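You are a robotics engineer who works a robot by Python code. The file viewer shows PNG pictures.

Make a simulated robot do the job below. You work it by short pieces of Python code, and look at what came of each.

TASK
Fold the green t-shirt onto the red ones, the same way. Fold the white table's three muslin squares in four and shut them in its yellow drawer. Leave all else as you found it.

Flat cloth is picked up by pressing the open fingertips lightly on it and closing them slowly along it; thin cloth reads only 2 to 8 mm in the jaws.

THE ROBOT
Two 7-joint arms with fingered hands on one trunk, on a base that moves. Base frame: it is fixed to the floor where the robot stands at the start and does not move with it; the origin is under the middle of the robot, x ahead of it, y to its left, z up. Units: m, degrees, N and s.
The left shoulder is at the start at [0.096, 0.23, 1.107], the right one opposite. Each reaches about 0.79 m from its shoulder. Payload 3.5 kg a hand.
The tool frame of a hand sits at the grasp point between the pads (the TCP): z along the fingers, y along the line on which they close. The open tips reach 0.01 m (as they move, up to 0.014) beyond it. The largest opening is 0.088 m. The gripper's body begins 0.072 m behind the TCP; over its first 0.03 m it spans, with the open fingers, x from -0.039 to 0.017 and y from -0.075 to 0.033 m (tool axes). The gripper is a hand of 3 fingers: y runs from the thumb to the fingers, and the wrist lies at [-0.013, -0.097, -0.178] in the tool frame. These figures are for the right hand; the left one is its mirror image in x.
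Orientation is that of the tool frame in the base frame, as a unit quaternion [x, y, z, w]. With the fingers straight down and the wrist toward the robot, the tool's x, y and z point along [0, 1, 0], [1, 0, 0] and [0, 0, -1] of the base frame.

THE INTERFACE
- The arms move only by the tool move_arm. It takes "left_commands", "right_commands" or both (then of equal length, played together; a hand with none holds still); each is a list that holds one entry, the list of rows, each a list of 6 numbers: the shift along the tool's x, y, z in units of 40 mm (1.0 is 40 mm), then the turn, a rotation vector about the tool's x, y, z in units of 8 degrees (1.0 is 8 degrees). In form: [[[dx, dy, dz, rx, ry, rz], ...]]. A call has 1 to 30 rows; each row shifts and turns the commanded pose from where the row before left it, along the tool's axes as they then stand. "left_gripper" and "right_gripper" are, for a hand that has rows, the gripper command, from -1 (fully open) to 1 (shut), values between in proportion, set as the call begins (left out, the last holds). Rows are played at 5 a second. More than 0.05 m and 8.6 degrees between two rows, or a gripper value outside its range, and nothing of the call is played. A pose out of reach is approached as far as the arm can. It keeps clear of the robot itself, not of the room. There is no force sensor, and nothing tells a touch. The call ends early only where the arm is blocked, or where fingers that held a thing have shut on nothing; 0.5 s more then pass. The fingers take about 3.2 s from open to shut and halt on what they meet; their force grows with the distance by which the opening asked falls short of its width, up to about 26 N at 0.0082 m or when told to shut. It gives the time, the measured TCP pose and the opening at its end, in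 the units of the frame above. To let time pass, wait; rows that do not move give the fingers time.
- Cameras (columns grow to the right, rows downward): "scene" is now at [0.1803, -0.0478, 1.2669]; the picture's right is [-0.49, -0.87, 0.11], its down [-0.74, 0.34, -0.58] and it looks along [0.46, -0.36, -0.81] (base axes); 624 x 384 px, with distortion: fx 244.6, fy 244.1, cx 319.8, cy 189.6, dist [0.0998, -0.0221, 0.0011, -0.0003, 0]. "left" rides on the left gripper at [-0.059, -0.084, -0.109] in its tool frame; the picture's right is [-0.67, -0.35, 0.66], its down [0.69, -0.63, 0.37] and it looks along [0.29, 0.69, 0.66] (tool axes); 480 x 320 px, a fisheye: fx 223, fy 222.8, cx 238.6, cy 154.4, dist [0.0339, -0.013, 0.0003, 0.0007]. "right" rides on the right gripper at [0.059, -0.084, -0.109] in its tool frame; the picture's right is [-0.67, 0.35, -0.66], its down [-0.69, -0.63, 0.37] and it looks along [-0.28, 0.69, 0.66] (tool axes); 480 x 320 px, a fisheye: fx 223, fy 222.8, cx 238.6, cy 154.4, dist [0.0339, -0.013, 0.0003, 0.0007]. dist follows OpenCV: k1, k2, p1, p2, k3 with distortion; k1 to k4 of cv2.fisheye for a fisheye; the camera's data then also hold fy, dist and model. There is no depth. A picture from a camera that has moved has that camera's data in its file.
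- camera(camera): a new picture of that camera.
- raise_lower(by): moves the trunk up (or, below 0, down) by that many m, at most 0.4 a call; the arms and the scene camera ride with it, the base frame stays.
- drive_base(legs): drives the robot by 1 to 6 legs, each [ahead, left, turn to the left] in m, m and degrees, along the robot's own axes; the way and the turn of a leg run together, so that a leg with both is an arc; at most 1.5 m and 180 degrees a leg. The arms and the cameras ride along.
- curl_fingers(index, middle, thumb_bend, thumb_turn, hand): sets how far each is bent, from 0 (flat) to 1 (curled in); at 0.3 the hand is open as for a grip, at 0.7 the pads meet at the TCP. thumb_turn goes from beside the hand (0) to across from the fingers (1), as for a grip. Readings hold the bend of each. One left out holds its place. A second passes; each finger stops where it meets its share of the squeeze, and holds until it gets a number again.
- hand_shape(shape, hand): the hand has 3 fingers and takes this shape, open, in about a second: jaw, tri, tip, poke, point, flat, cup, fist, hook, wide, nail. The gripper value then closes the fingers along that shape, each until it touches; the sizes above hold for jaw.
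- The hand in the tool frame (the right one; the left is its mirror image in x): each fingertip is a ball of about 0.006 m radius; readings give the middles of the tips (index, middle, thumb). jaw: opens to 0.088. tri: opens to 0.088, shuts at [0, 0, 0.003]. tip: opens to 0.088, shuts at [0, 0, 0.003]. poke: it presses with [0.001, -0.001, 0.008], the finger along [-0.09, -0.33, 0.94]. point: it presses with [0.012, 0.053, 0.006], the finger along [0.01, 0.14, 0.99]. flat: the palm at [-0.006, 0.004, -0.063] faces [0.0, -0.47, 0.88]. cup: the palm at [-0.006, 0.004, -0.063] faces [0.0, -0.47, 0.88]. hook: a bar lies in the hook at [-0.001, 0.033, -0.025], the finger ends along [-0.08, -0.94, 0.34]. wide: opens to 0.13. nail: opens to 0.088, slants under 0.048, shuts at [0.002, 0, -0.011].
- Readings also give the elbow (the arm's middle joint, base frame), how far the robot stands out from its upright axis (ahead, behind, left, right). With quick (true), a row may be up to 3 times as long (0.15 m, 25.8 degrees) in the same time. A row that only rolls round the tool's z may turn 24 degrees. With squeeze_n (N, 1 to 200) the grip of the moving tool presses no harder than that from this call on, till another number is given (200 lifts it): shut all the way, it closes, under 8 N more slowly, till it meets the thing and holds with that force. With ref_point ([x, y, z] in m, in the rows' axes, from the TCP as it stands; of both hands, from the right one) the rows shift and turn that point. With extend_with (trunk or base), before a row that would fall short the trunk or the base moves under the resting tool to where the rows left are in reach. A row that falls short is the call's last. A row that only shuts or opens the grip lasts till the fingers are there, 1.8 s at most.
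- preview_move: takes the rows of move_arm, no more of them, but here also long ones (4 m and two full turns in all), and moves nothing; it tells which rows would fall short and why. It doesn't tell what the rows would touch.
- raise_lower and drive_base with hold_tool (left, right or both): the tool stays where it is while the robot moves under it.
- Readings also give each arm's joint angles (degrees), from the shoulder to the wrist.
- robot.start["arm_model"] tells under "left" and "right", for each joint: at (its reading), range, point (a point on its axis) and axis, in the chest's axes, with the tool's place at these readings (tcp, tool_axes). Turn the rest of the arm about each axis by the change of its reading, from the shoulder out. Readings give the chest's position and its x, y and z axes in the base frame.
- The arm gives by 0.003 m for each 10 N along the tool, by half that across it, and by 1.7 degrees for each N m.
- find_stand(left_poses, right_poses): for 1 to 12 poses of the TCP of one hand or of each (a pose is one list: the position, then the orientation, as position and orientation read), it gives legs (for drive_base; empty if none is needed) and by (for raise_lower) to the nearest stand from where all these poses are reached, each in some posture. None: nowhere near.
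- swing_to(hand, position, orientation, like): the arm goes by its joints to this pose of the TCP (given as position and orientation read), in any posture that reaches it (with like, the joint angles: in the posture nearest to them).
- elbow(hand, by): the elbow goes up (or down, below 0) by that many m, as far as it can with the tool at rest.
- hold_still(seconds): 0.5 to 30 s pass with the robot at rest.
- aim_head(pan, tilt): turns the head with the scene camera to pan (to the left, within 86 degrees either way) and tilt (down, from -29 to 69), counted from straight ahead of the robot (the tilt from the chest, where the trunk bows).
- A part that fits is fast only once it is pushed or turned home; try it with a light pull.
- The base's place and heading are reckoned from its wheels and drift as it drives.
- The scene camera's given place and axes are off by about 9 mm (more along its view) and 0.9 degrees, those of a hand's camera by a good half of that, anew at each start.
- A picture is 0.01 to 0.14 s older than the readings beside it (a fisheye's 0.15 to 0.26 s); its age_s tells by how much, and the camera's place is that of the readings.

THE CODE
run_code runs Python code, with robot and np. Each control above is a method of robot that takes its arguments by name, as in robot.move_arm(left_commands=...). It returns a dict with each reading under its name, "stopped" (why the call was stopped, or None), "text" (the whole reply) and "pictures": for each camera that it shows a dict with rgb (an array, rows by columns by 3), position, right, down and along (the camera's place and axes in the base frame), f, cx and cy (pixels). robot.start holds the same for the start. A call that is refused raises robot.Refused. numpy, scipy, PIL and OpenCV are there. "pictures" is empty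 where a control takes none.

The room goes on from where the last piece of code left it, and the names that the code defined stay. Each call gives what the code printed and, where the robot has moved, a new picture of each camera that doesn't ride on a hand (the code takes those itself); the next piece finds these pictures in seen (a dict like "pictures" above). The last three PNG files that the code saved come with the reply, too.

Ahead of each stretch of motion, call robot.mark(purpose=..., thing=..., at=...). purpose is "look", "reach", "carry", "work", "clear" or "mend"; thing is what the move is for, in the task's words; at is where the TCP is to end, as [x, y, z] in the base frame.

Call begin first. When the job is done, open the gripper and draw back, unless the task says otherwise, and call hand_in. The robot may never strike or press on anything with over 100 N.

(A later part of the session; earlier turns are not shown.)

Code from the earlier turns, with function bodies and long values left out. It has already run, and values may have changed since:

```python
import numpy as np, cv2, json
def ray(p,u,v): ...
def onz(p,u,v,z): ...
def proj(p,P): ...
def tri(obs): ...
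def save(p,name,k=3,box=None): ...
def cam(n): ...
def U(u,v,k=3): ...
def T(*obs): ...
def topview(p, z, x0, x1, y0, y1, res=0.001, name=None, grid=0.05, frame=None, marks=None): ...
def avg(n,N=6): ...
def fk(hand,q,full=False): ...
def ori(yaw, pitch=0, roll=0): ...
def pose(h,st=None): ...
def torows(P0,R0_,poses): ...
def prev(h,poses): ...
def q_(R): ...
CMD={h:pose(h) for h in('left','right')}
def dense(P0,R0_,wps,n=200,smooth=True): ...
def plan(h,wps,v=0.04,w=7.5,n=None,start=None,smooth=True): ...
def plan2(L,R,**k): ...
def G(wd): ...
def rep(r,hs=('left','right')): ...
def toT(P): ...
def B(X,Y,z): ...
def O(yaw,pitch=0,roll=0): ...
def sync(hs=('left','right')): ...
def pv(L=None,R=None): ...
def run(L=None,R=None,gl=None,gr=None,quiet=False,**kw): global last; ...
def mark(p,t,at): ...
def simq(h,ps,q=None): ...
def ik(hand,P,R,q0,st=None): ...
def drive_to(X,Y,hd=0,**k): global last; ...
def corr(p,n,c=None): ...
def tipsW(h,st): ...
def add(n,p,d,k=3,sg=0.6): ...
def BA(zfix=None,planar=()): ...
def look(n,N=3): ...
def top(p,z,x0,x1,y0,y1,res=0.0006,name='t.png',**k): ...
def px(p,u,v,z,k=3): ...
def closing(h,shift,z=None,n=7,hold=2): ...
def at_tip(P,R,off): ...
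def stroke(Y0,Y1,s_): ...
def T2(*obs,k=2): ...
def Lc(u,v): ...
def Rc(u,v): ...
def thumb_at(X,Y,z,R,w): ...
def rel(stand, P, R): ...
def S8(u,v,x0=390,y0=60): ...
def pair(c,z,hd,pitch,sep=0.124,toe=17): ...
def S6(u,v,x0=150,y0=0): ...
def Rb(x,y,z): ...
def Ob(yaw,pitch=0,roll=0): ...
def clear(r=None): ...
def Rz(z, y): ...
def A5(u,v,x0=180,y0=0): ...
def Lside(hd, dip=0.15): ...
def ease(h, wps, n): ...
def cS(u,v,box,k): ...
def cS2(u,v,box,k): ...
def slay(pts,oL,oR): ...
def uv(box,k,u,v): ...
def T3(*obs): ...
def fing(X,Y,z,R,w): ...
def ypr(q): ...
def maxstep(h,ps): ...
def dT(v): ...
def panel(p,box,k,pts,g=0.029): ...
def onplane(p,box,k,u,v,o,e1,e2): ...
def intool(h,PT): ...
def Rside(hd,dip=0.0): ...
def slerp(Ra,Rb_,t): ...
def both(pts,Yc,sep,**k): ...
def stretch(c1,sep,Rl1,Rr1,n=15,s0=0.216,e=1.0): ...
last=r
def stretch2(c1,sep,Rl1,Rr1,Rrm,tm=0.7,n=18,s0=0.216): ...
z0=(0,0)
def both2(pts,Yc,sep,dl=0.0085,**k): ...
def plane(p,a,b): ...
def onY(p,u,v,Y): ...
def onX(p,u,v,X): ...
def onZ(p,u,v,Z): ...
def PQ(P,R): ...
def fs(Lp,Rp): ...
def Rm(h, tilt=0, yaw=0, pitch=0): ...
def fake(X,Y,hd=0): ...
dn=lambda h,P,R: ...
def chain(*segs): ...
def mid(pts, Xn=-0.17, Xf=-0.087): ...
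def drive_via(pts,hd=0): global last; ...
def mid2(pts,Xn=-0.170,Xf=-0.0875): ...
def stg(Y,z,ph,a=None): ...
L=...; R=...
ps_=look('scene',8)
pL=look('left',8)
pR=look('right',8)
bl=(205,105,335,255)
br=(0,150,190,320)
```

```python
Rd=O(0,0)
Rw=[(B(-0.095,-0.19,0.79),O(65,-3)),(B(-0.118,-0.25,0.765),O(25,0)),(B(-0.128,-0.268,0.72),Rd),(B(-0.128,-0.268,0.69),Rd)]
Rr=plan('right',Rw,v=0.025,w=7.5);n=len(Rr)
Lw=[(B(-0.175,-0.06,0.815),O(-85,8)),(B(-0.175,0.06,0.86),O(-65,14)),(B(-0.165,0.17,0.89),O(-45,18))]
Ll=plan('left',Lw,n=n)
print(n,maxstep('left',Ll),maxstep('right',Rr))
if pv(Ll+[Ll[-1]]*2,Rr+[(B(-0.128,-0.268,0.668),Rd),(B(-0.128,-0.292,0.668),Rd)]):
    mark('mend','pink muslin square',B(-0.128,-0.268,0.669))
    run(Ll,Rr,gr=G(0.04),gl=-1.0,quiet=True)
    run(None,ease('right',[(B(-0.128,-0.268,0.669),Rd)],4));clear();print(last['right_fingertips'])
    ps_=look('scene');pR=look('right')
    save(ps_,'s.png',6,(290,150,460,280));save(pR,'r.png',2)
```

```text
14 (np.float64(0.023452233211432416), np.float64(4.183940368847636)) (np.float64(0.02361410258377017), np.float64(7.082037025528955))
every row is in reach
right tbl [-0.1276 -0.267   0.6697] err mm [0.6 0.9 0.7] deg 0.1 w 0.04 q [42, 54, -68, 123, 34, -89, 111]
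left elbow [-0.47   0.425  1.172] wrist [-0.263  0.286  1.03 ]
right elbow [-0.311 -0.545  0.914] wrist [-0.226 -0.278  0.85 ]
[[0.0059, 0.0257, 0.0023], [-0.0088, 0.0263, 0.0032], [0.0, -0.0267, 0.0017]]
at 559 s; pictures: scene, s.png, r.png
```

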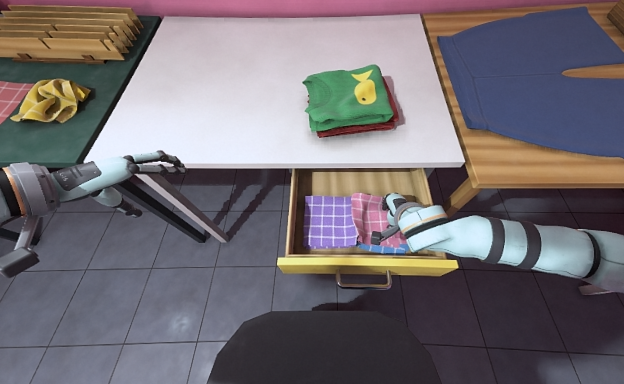

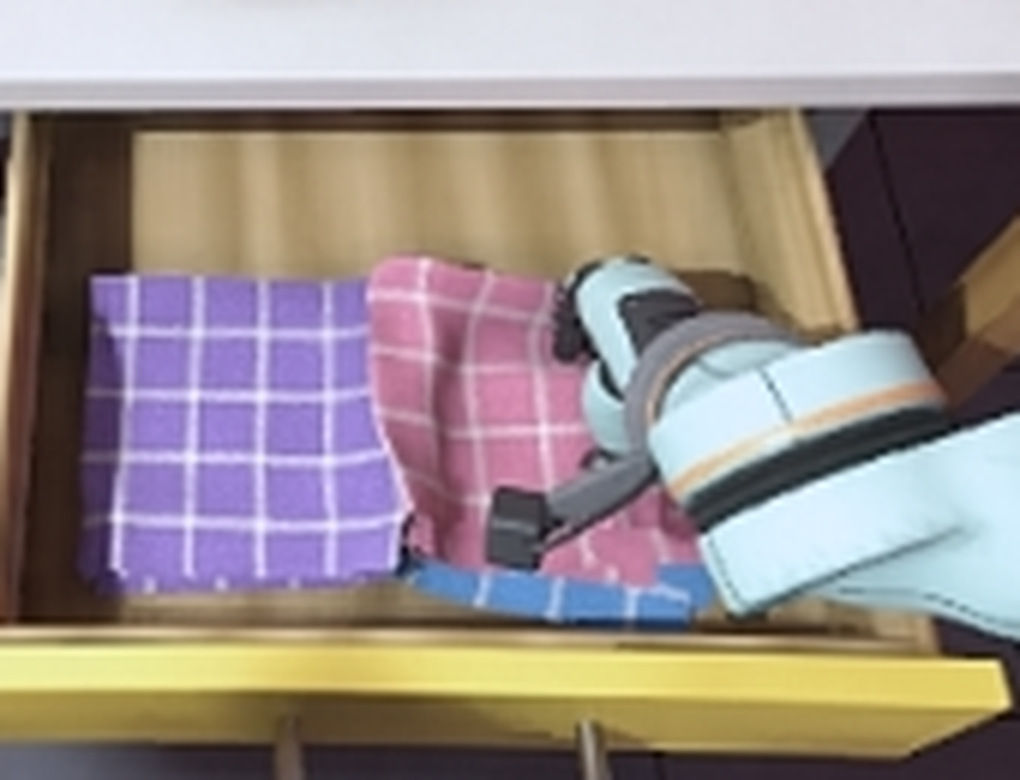

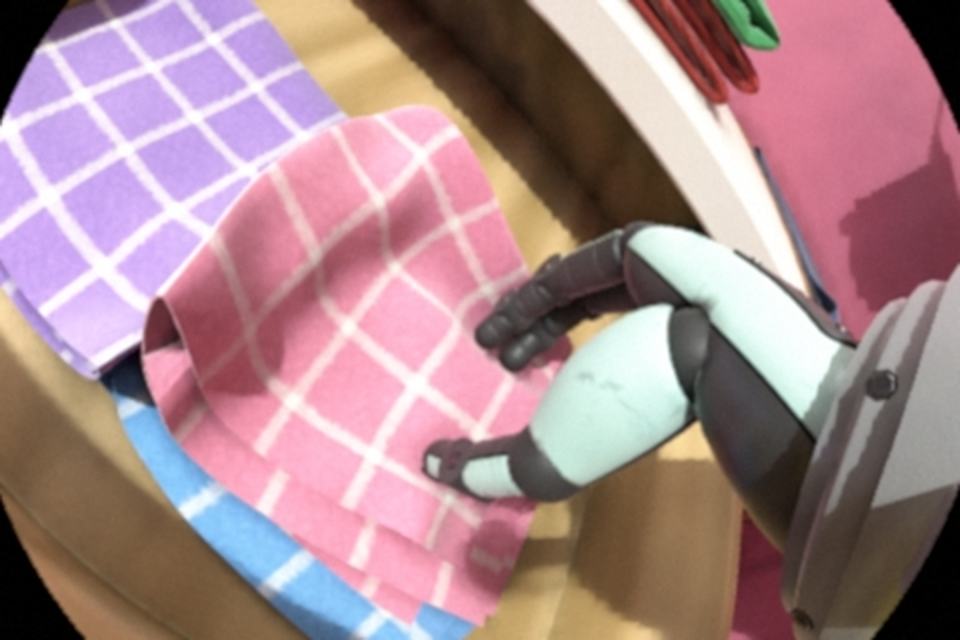

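```python
run(None,ease('right',[(B(-0.128,-0.272,0.668),Rd),(B(-0.128,-0.290,0.668),Rd)],6))
ps_=look('scene');pR=look('right')
save(ps_,'s.png',6,(290,150,460,280));save(pR,'r.png',2)
```

```text
right tbl [-0.1277 -0.2892  0.6684] err mm [0.5 0.7 0.4] deg 0.1 w 0.04 q [40, 58, -67, 123, 33, -85, 109]
at 560 s; pictures: scene, s.png, r.png
```

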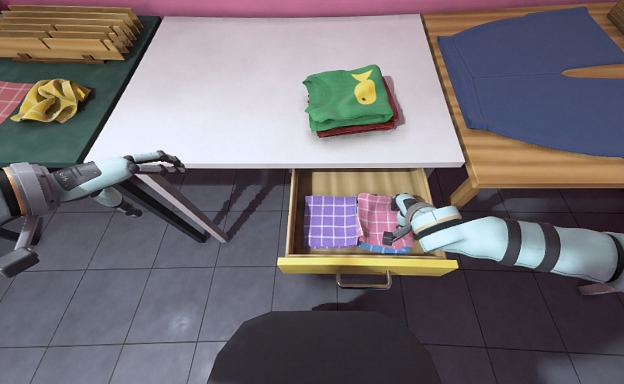

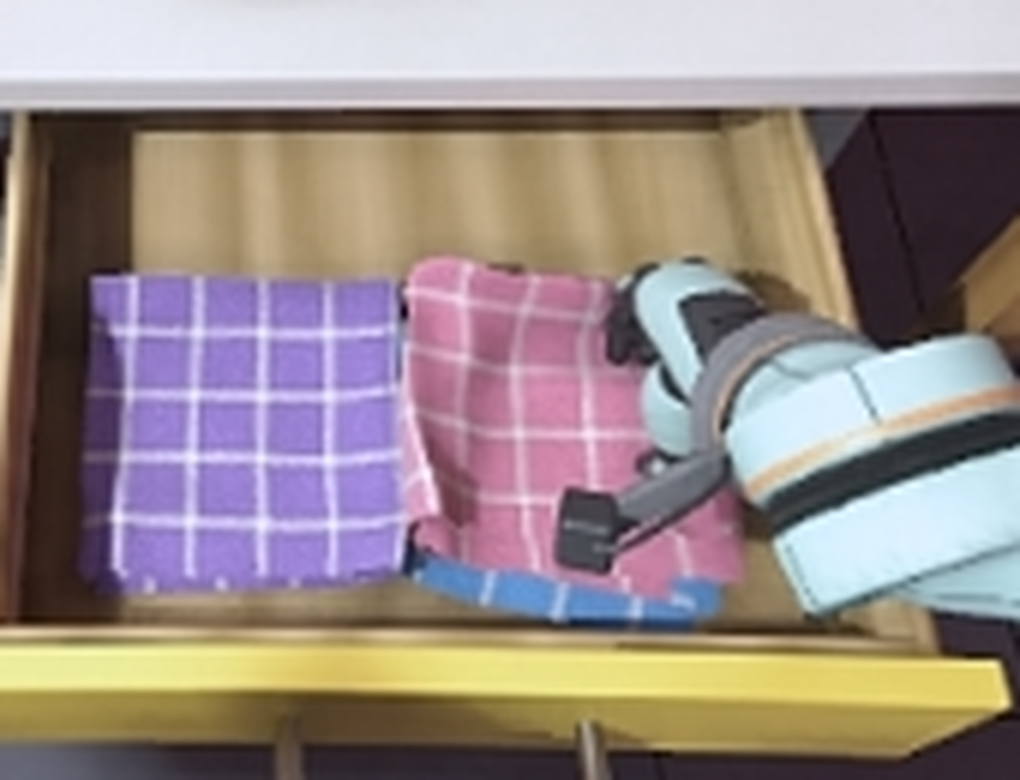

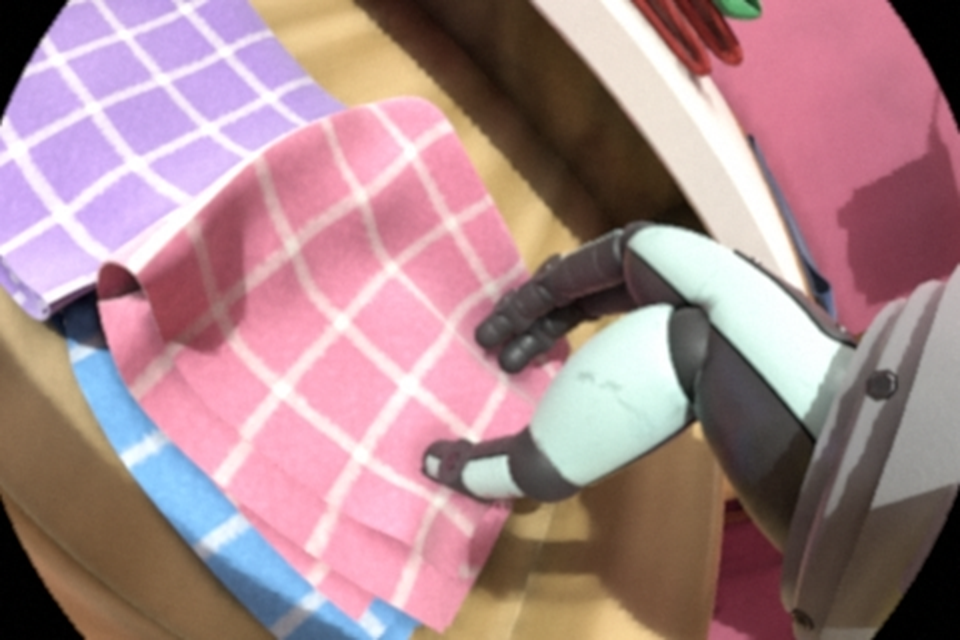

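```python
ps_=look('scene',8);pR=look('right',8)
bs=(340,180,400,262);br=(20,35,260,260)
save(ps_,'a.png',12,bs);save(pR,'b.png',5,br)
```

```text
at 560 s; pictures: a.png, b.png
```

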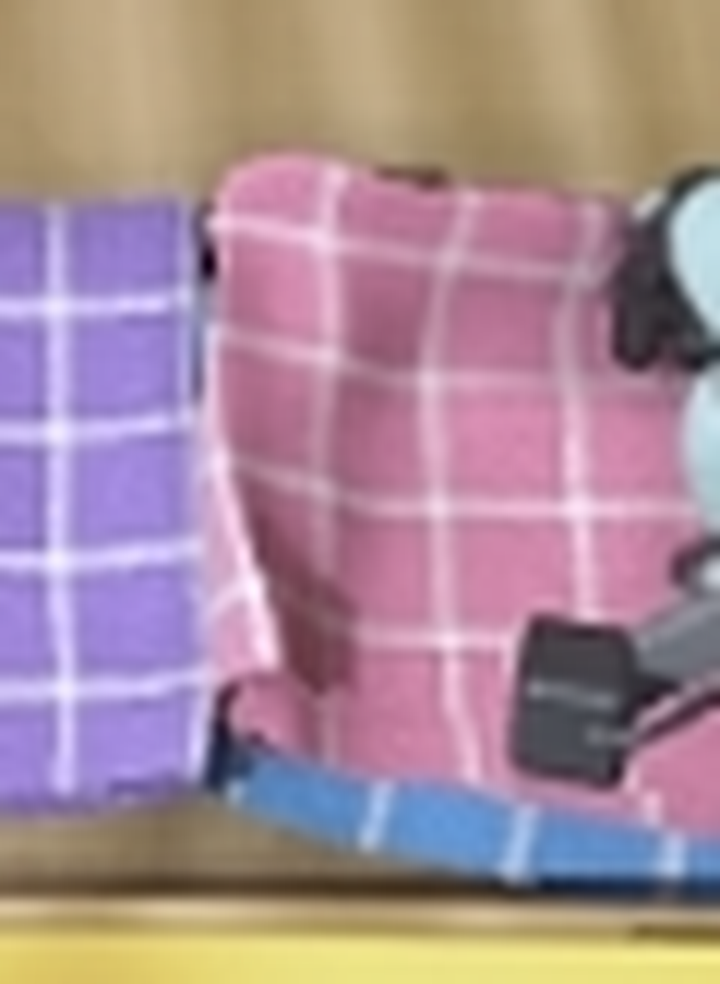

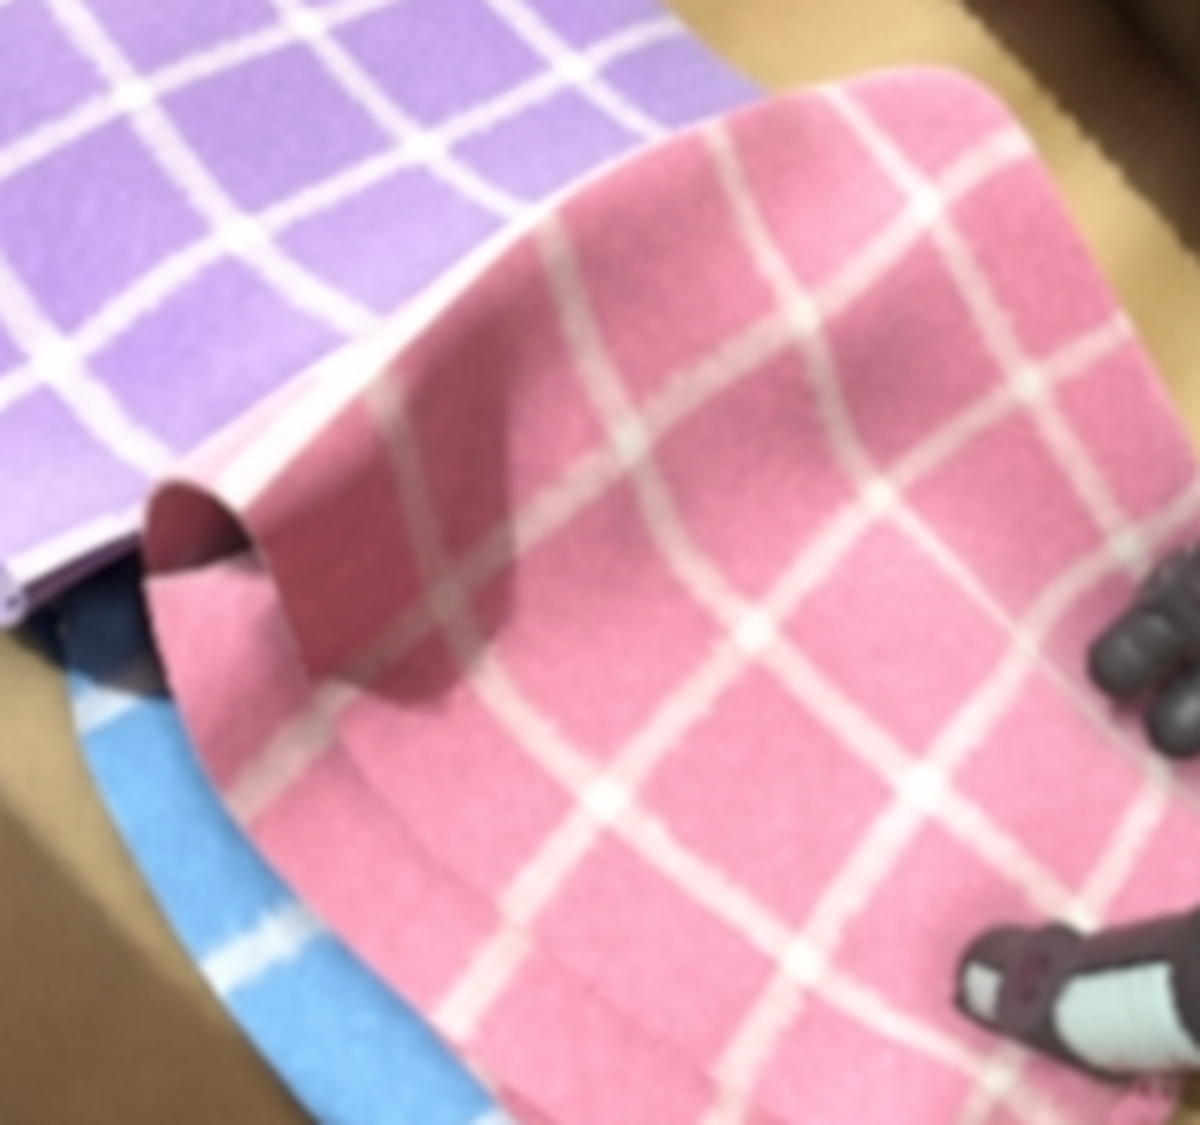

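```python
for nm,s,r in[('crest near',(270,668),(228,492)),('crest 1',(250,585),(365,365)),('crest 2',(218,465),(540,212)),('crest 3',(215,330),(708,125)),('4,2',(322,492),(632,442)),('4,3',(328,360),(803,315)),('4,4',(330,240),(928,203)),('3,1',(450,640),(605,800)),('3,2',(437,507),(752,632)),('3,3',(432,380),(880,497)),('purple 1',(65,688),(55,362)),('purple fold',(205,678),(165,470))]:
    print(nm,T3((ps_,bs,12)+s,(pR,br,5)+r))
```

```text
crest near (array([-0.1816, -0.1955,  0.6877]), array([0.0005, 0.0005]))
crest 1 (array([-0.1632, -0.1932,  0.6856]), array([0.0002, 0.0002]))
crest 2 (array([-0.136 , -0.1894,  0.6851]), array([0.0007, 0.0007]))
crest 3 (array([-0.1057, -0.1906,  0.6849]), array([0.0001, 0.0001]))
4,2 (array([-0.1356, -0.2133,  0.6678]), array([0.0003, 0.0003]))
4,3 (array([-0.1085, -0.216 ,  0.6759]), array([0.0004, 0.0004]))
4,4 (array([-0.0849, -0.2165,  0.6857]), array([0.0004, 0.0004]))
3,1 (array([-0.1629, -0.24  ,  0.6502]), array([0.0004, 0.0004]))
3,2 (array([-0.1333, -0.2404,  0.653 ]), array([0.0002, 0.0002]))
3,3 (array([-0.1061, -0.2413,  0.6594]), array([0.0002, 0.0002]))
purple 1 (array([-0.1761, -0.1574,  0.6558]), array([0.0011, 0.0011]))
purple fold (array([-0.1795, -0.1844,  0.6735]), array([0.0009, 0.0009]))
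at 560 s; pictures: none, as the robot has not moved
```

```python
w1=[(B(-0.130,-0.286,0.683),Rd),(B(-0.142,-0.25,0.688),Rd),(B(-0.146,-0.21,0.688),Rd),(B(-0.146,-0.19,0.685),Rd),(B(-0.146,-0.181,0.675),Rd)]
R1=ease('right',w1,12)
sv=dict(CMD);CMD['right']=R1[-1]
R2=ease('right',[(B(-0.146,-0.178,0.70),Rd),(B(-0.16,-0.18,0.76),O(0,6)),(B(-0.20,-0.185,0.795),O(0,16))],8);CMD.update(sv)
print(maxstep('right',R1+R2))
if pv(None,R1+R2):
    mark('mend','pink muslin square',R1[-1][0])
    run(None,R1+R2);clear()
    ps_=look('scene',6);pR=look('right',6)
    save(ps_,'s.png',6,(290,150,460,280));save(pR,'r.png',2)
```

```text
(np.float64(0.027359444553737507), np.float64(4.155322854224104))
every row is in reach
right tbl [-0.1993 -0.1834  0.7951] err mm [1.1 1.4 0.1] deg 0.1 w 0.0403 q [9, 16, -50, 144, 4, -116, 80]
left elbow [-0.469  0.425  1.172] wrist [-0.263  0.287  1.029]
right elbow [-0.467 -0.399  0.781] wrist [-0.343 -0.195  0.941]
at 566 s; pictures: scene, s.png, r.png
```

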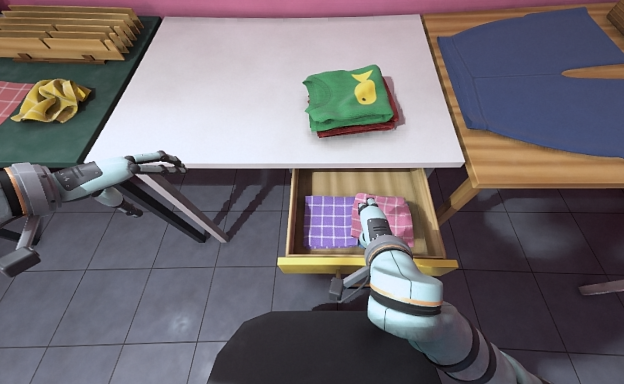

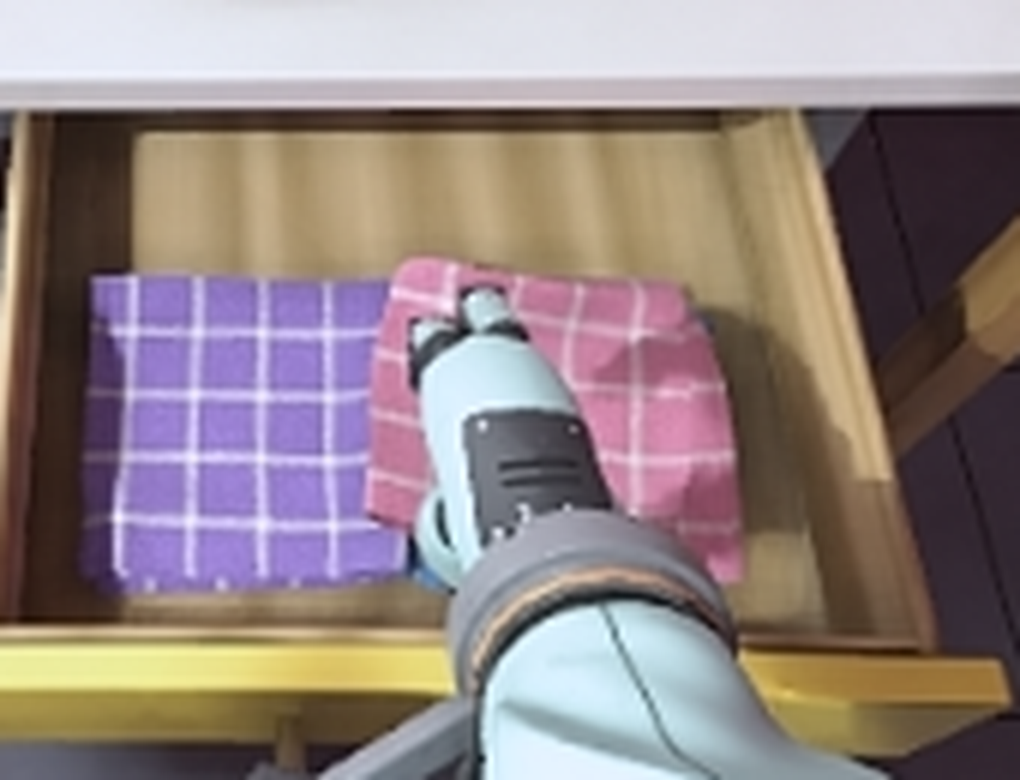

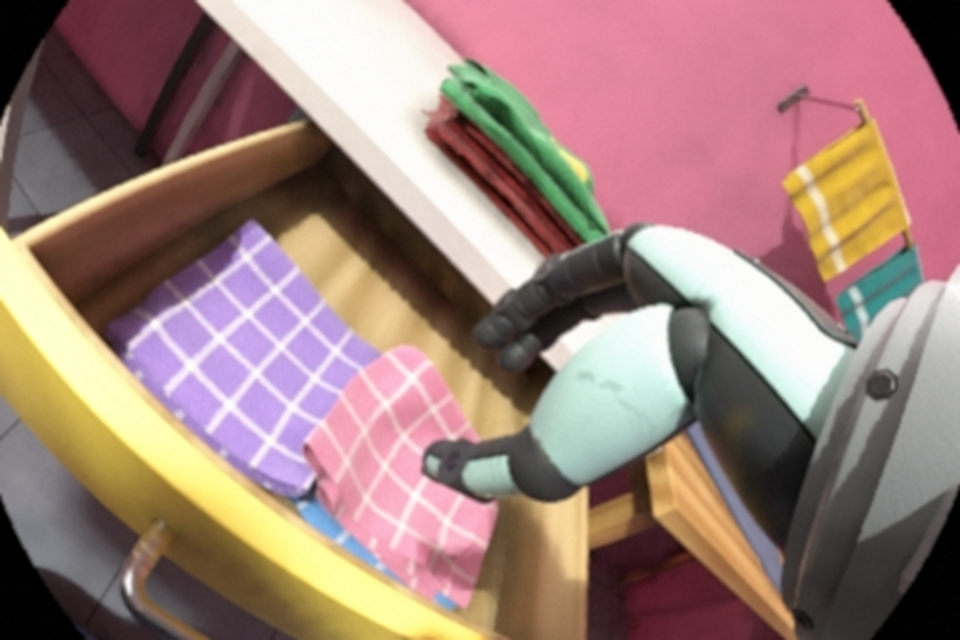

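```python
print('front',px(ps_,556,531,0.734,2),px(ps_,917,535,0.734,2),'table edge',px(ps_,800,324,0.76,2))
best=None
for yaw,pit in[(25,48),(20,45),(15,45),(30,45)]:
    Rp=O(yaw,pit)
    Rw=[(B(-0.235,-0.24,0.795),O(yaw*.4,26)),(B(-0.285,-0.295,0.765),O(yaw*.85,pit-8)),(B(-0.298,-0.305,0.715),Rp),(B(-0.285,-0.305,0.688),Rp)]
    Rr=ease('right',Rw,12)
    more=[(B(X,-0.305,0.688),Rp) for X in(-0.25,-0.2,-0.15,-0.1,-0.03)]
    print(yaw,pit,maxstep('right',Rr))
    if pv(None,Rr+more) and best is None: best=(yaw,pit,Rr,Rp)
    q=simq('right',Rr);simq('right',more,q)
```

```text
front [-0.2602 -0.0075  0.734 ] [-0.2614 -0.3728  0.734 ] table edge [-0.019  -0.2904  0.76  ]
25 48 (np.float64(0.03132148341221082), np.float64(6.400981648195252))
right hand would fall short: row 2, 3, 4, 5, 6, 7, 8, 9, 10, 11, 12, 13, 14 (row 2: joint 4 at its end (1 is at the shoulder); short by 0.012 m and 2.0 degrees; another posture of the arm reaches the last pose; with extend_with the robot looks for a place from which the rows are in reach)
right [-39.  -8.   9. 117. 126. -60. -98.] 0.0 [-0.06 -0.38  0.87]
right [  5.   1.  11.  95.  97. -40. -77.] 0.0 [ 0.12 -0.49  0.78]
20 45 (np.float64(0.03145421619456868), np.float64(5.587145480476063))
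right hand would fall short: row 2, 3, 4, 5, 6, 7, 8, 9, 10, 11, 12, 13, 14 (row 2: joint 4 at its end (1 is at the shoulder); short by 0.011 m and 2.0 degrees; another posture of the arm reaches the last pose; with extend_with the robot looks for a place from which the rows are in reach)
right [-42. -13.   9. 120. 119. -56. -97.] 0.0 [-0.06 -0.35  0.88]
right [  5.  -6.  15.  99.  83. -40. -69.] 0.0 [ 0.13 -0.45  0.78]
15 45 (np.float64(0.030891883448639513), np.float64(5.208683467284203))
right hand would fall short: row 2, 3, 4, 5, 6, 7, 8, 9, 10, 11, 12, 13 (row 2: joint 4 at its end (1 is at the shoulder); short by 0.012 m and 2.0 degrees; another posture of the arm reaches the last pose; with extend_with the robot looks for a place from which the rows are in reach)
right [-43. -19.   9. 120. 118. -56. -99.] 0.0 [-0.04 -0.32  0.88]
right [  5. -12.  18. 100.  78. -39. -70.] 0.0 [ 0.13 -0.42  0.78]
30 45 (np.float64(0.03278929384926), np.float64(6.532419173021823))
right hand would fall short: row 2, 3, 4, 5, 6, 7, 8, 9, 10, 11, 12, 13, 14 (row 2: joint 4 at its end (1 is at the shoulder); short by 0.01 m and 2.0 degrees; another posture of the arm reaches the last pose; with extend_with the robot looks for a place from which the rows are in reach)
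right [-38.  -1.   7. 119. 122. -57. -93.] 0.0 [-0.07 -0.41  0.87]
right [  6.   8.   8.  95.  96. -42. -70.] 0.0 [ 0.12 -0.52  0.78]
at 566 s; pictures: scene
```

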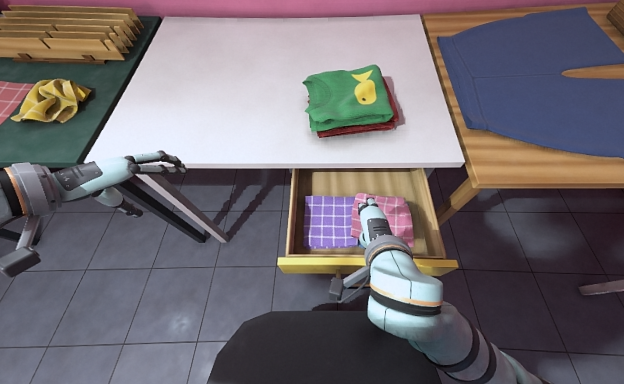

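```python
mark('reach','yellow drawer',B(-0.29,-0.30,0.688))
drive_via([(-0.70,-0.102)]);rep(last)
ps_=look('scene');save(ps_,'s.png',2)
Rp=O(5,45)
Rw=[(B(-0.335,-0.235,0.775),O(2,26)),(B(-0.315,-0.29,0.72),O(4,40)),(B(-0.292,-0.302,0.688),Rp)]
Rr=ease('right',Rw,10)
more=[(B(X,-0.302,0.688),Rp) for X in(-0.25,-0.2,-0.15,-0.1,-0.025)]
print(maxstep('right',Rr));ok=pv(None,Rr+more)
```

```text
legs [[-0.151, 0.0, 0.0]] stand [-0.696 -0.104  0.   ] 0.0 None

left tbl [-0.314   0.1714  0.8886] err mm [0. 0. 0.] deg 0.0 w 0.0829 q [98, 119, -113, 141, 117, -8, -34]
right tbl [-0.3483 -0.1837  0.7948] err mm [0. 0. 0.] deg 0.0 w 0.0403 q [9, 16, -50, 144, 4, -116, 80]
(np.float64(0.02839668608288255), np.float64(4.937796128110339))
every row is in reach
at 568 s; pictures: scene, s.png
```

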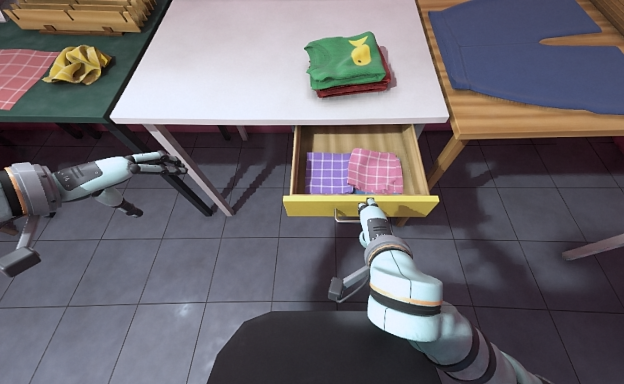

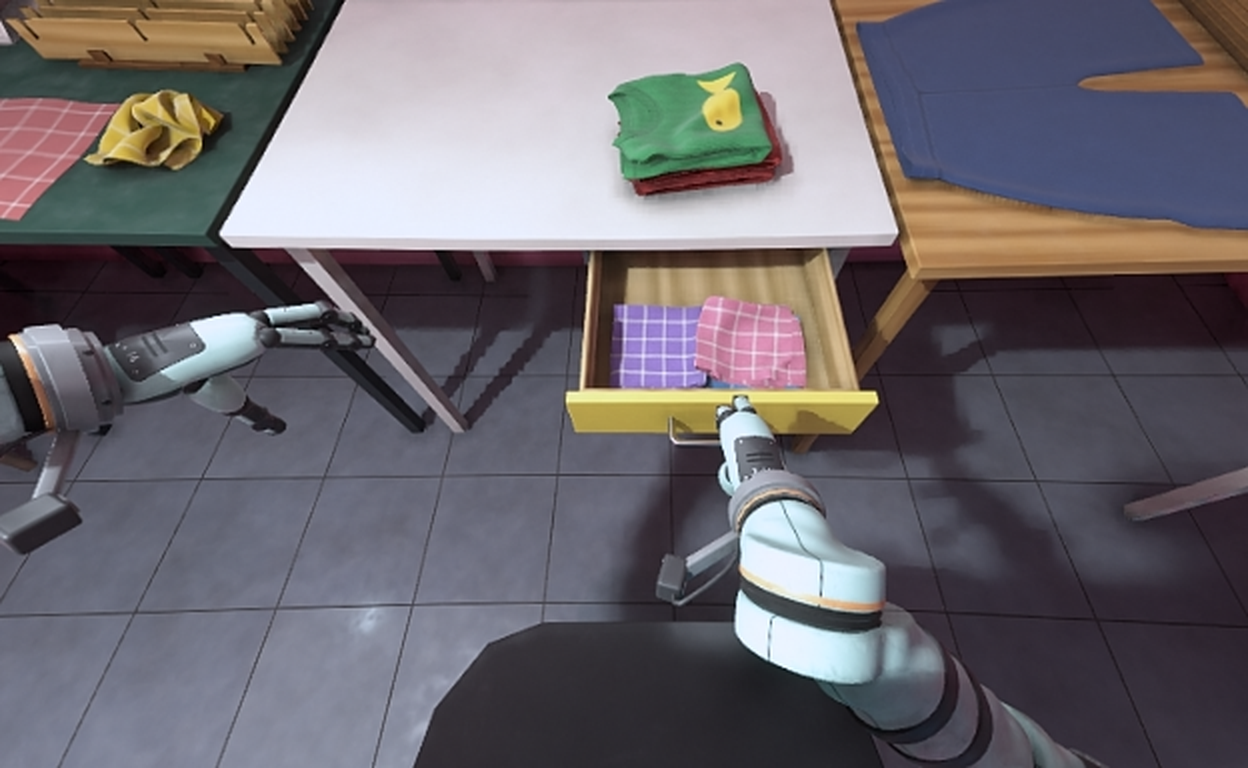

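```python
psD=ps_
print('front',px(ps_,567,398,0.734,2),px(ps_,878,398,0.734,2),'table edge',px(ps_,600,236,0.76,2),px(ps_,890,233,0.76,2))
run(None,Rr,gr=1.0);clear();print(last['right_fingertips'])
ps_=look('scene');pR=look('right');save(pR,'r.png',2);save(ps_,'s.png',5,(270,105,470,235))
```

```text
front [-0.2544 -0.0074  0.734 ] [-0.2571 -0.3729  0.734 ] table edge [-0.017  -0.0406  0.76  ] [-0.0232 -0.4297  0.76  ]
right tbl [-0.2921 -0.3019  0.688 ] err mm [-0.1  0.1  0. ] deg 0.2 w 0.0 q [-20, 6, -11, 115, -51, -2, 54]
left elbow [-0.618  0.425  1.172] wrist [-0.411  0.286  1.029]
right elbow [-0.764 -0.362  0.811] wrist [-0.486 -0.33   0.748]
[[0.0048, -0.0002, 0.0032], [-0.0088, 0.0013, 0.0027], [-0.0014, -0.0071, 0.0033]]
at 570 s; pictures: scene, r.png, s.png
```

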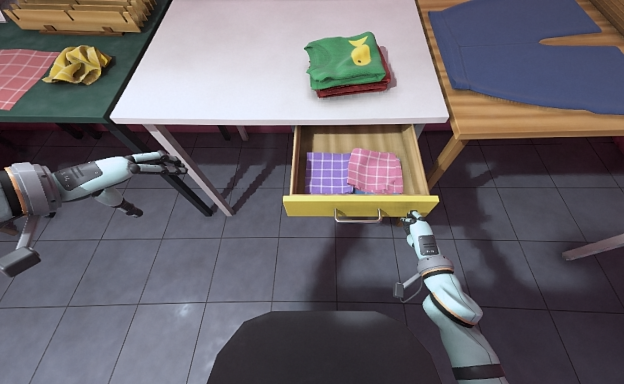

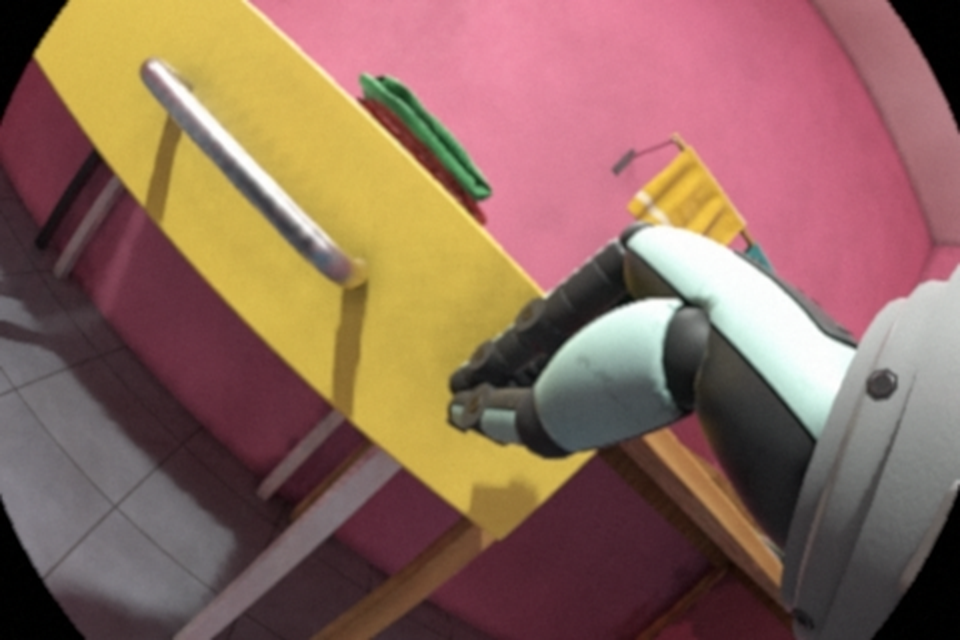

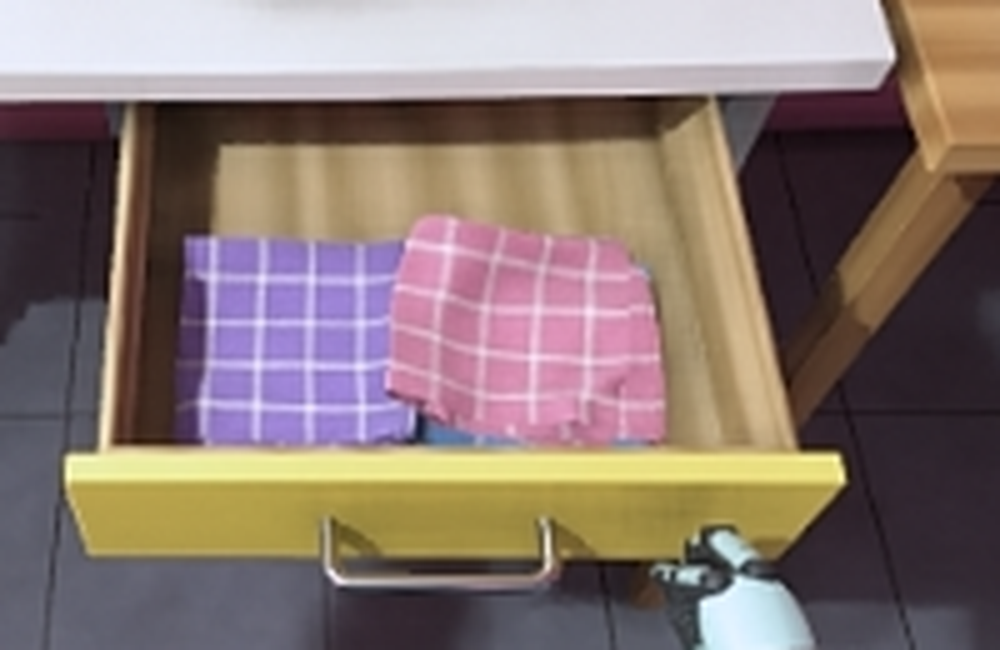

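```python
ps_=look('scene',12)
top(ps_,0.665,-0.24,-0.02,-0.37,-0.12,res=0.00028,name='t.png')
print('panel',T3((ps_,(270,105,470,235),5,543,520),(pR,z0,2,358,270)),T3((ps_,(270,105,470,235),5,328,520),(pR,z0,2,172,78)),T3((psD,z0,2,852,434),(pR,z0,2,497,541)))
```

```text
panel (array([-0.26  , -0.2431,  0.6858]), array([0.0001, 0.0001])) (array([-0.2636, -0.1301,  0.6871]), array([0.0048, 0.0048])) (array([-0.2611, -0.375 ,  0.6376]), array([0.0013, 0.0013]))
at 570 s; pictures: t.png
```

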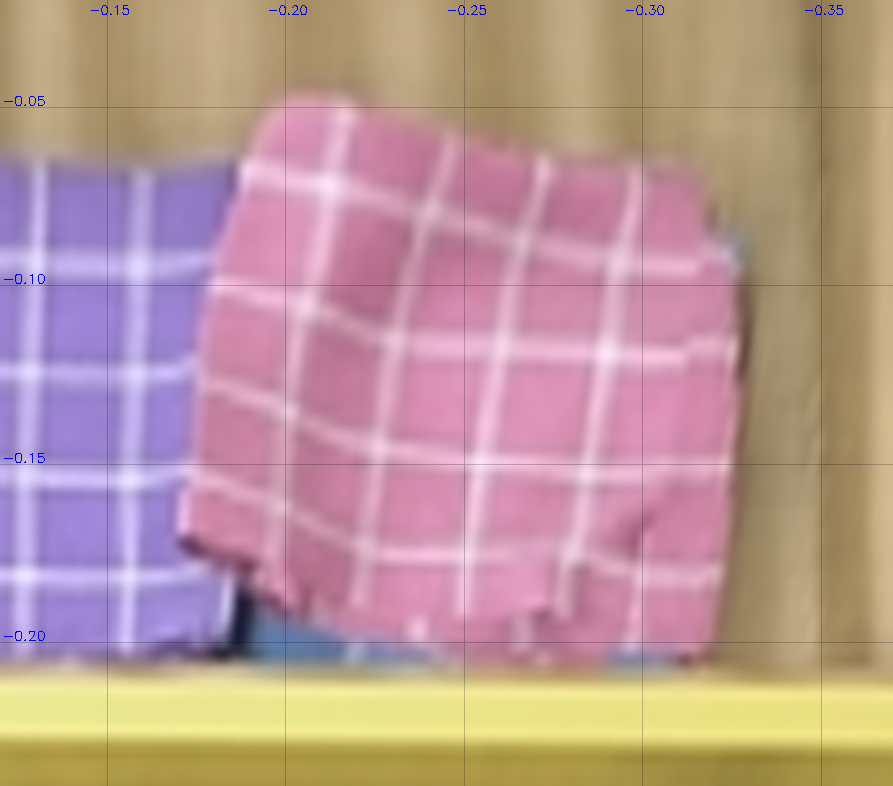

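```python
Rr=ease('right',[(B(-0.27,-0.302,0.688),Rp),(B(-0.15,-0.3025,0.688),Rp),(B(-0.030,-0.303,0.688),Rp)],20)
print(maxstep('right',Rr))
mark('work','yellow drawer',Rr[-1][0])
run(None,Rr);print(last['right_fingertips'])
ps_=look('scene',6);pR=look('right',6);save(pR,'r.png',2);save(ps_,'s.png',6,(280,95,460,175))
```

```text
(np.float64(0.02183351179627993), np.float64(1.707080674525035e-14))
right tbl [-0.0326 -0.3036  0.69  ] err mm [-2.7  0.1  2. ] deg 0.2 w 0.0 q [28, 10, -5, 72, -41, -8, 56]
[[0.0057, -0.0003, 0.0034], [-0.0087, -0.0027, 0.0006], [0.0001, -0.0077, 0.0023]]
at 575 s; pictures: scene, r.png, s.png
```

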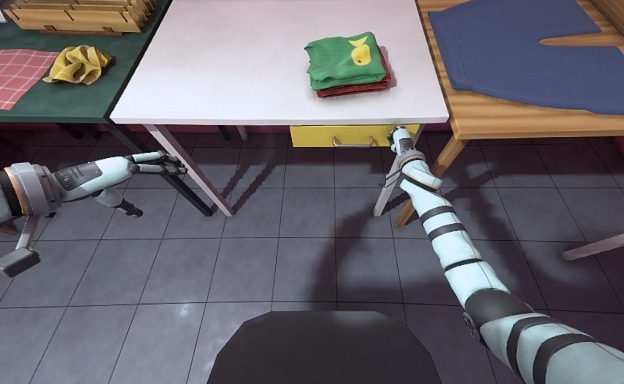

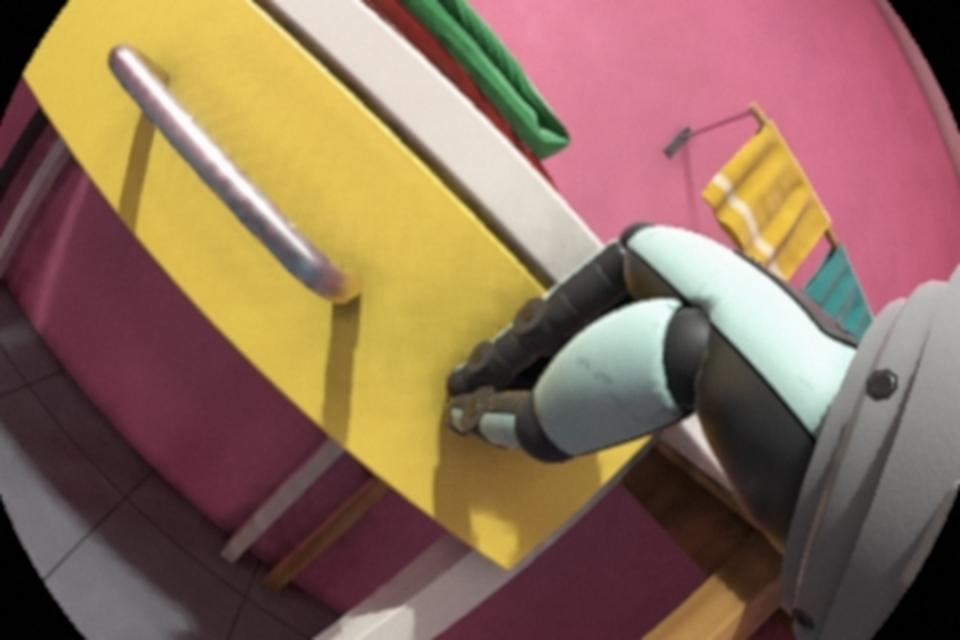

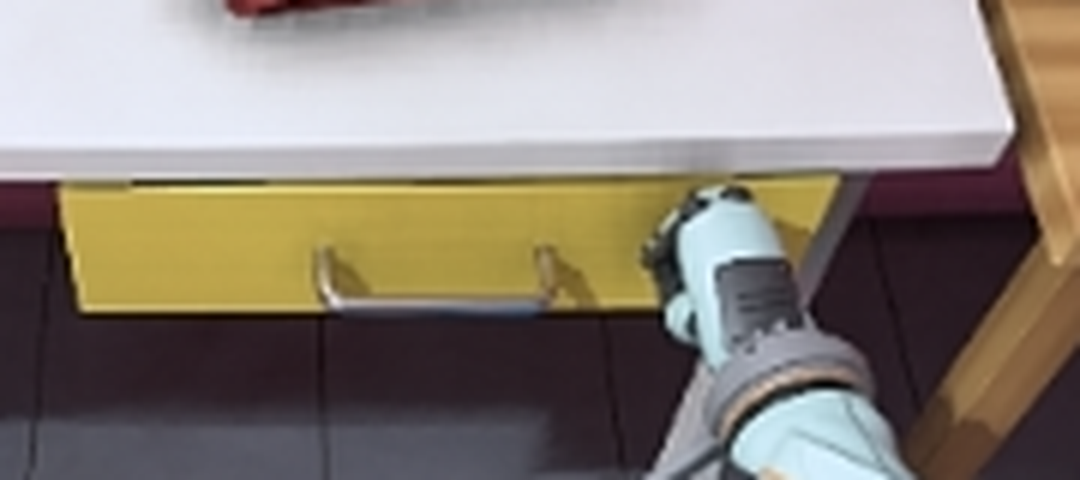

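```python
b_=(280,95,460,175)
print('post',T3((ps_,b_,6,543,250),(pR,z0,2,343,283)),'BR',T3((ps_,b_,6,770,311),(pR,z0,2,512,570)))
pR0=pR
run(None,[(B(-0.027,-0.303,0.688),Rp)]*2);print(last['right_fingertips'])
ps2=look('scene',6);save(ps2,'s.png',6,b_)
import cv2
a=cv2.cvtColor(ps_['rgb'][130:155,325:380].astype(np.uint8),cv2.COLOR_RGB2GRAY).astype(np.float32);b=cv2.cvtColor(ps2['rgb'][130:155,325:380].astype(np.uint8),cv2.COLOR_RGB2GRAY).astype(np.float32)
print(cv2.phaseCorrelate(a,b))
```

```text
post (array([-0.0193, -0.2459,  0.6832]), array([0.0005, 0.0005])) BR (array([-0.0315, -0.3688,  0.6454]), array([0.0016, 0.0016]))
right tbl [-0.0311 -0.3035  0.6908] err mm [-4.1  0.5  2.8] deg 0.4 w 0.0 q [28, 10, -4, 72, -42, -7, 56]
[[0.0048, -0.0004, 0.0029], [-0.0088, -0.0054, 0.0], [0.0001, -0.0077, 0.0023]]
((0.113881494250748, 0.5464923670777111), 0.9741065826416015)
at 575 s; pictures: scene, s.png
```

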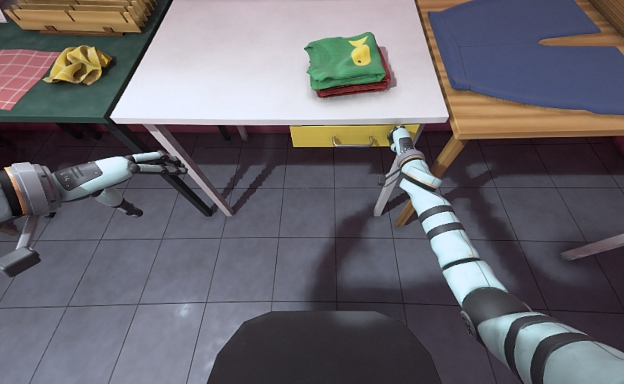

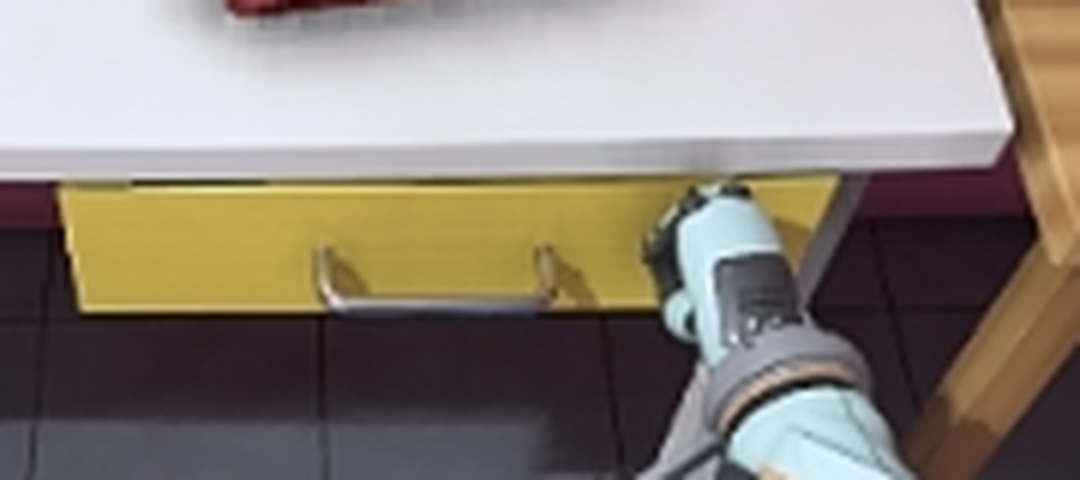

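```python
mark('clear','yellow drawer',B(-0.24,-0.34,0.80))
run(None,plan('right',[(B(-0.075,-0.306,0.698),Rp)],n=3),quiet=True)
Rr=plan('right',[(B(-0.16,-0.32,0.735),O(10,40)),(B(-0.235,-0.335,0.79),O(18,32))],n=8)
if pv(None,Rr):
    run(None,Rr,gr=-1.0);clear()
ps_=look('scene',8);pR=look('right',6);pL=look('left',6)
save(ps_,'s.png',2);save(ps_,'a.png',8,(285,20,415,160));save(pR,'r.png',2)
```

```text
every row is in reach
right tbl [-0.236  -0.3356  0.79  ] err mm [-1.1 -0.3 -0. ] deg 0.2 w 0.0821 q [3, 57, -20, 131, 8, -40, 63]
left elbow [-0.618  0.425  1.173] wrist [-0.411  0.285  1.029]
right elbow [-0.62  -0.587  0.902] wrist [-0.402 -0.4    0.891]
at 585 s; pictures: scene, s.png, a.png, r.png
```

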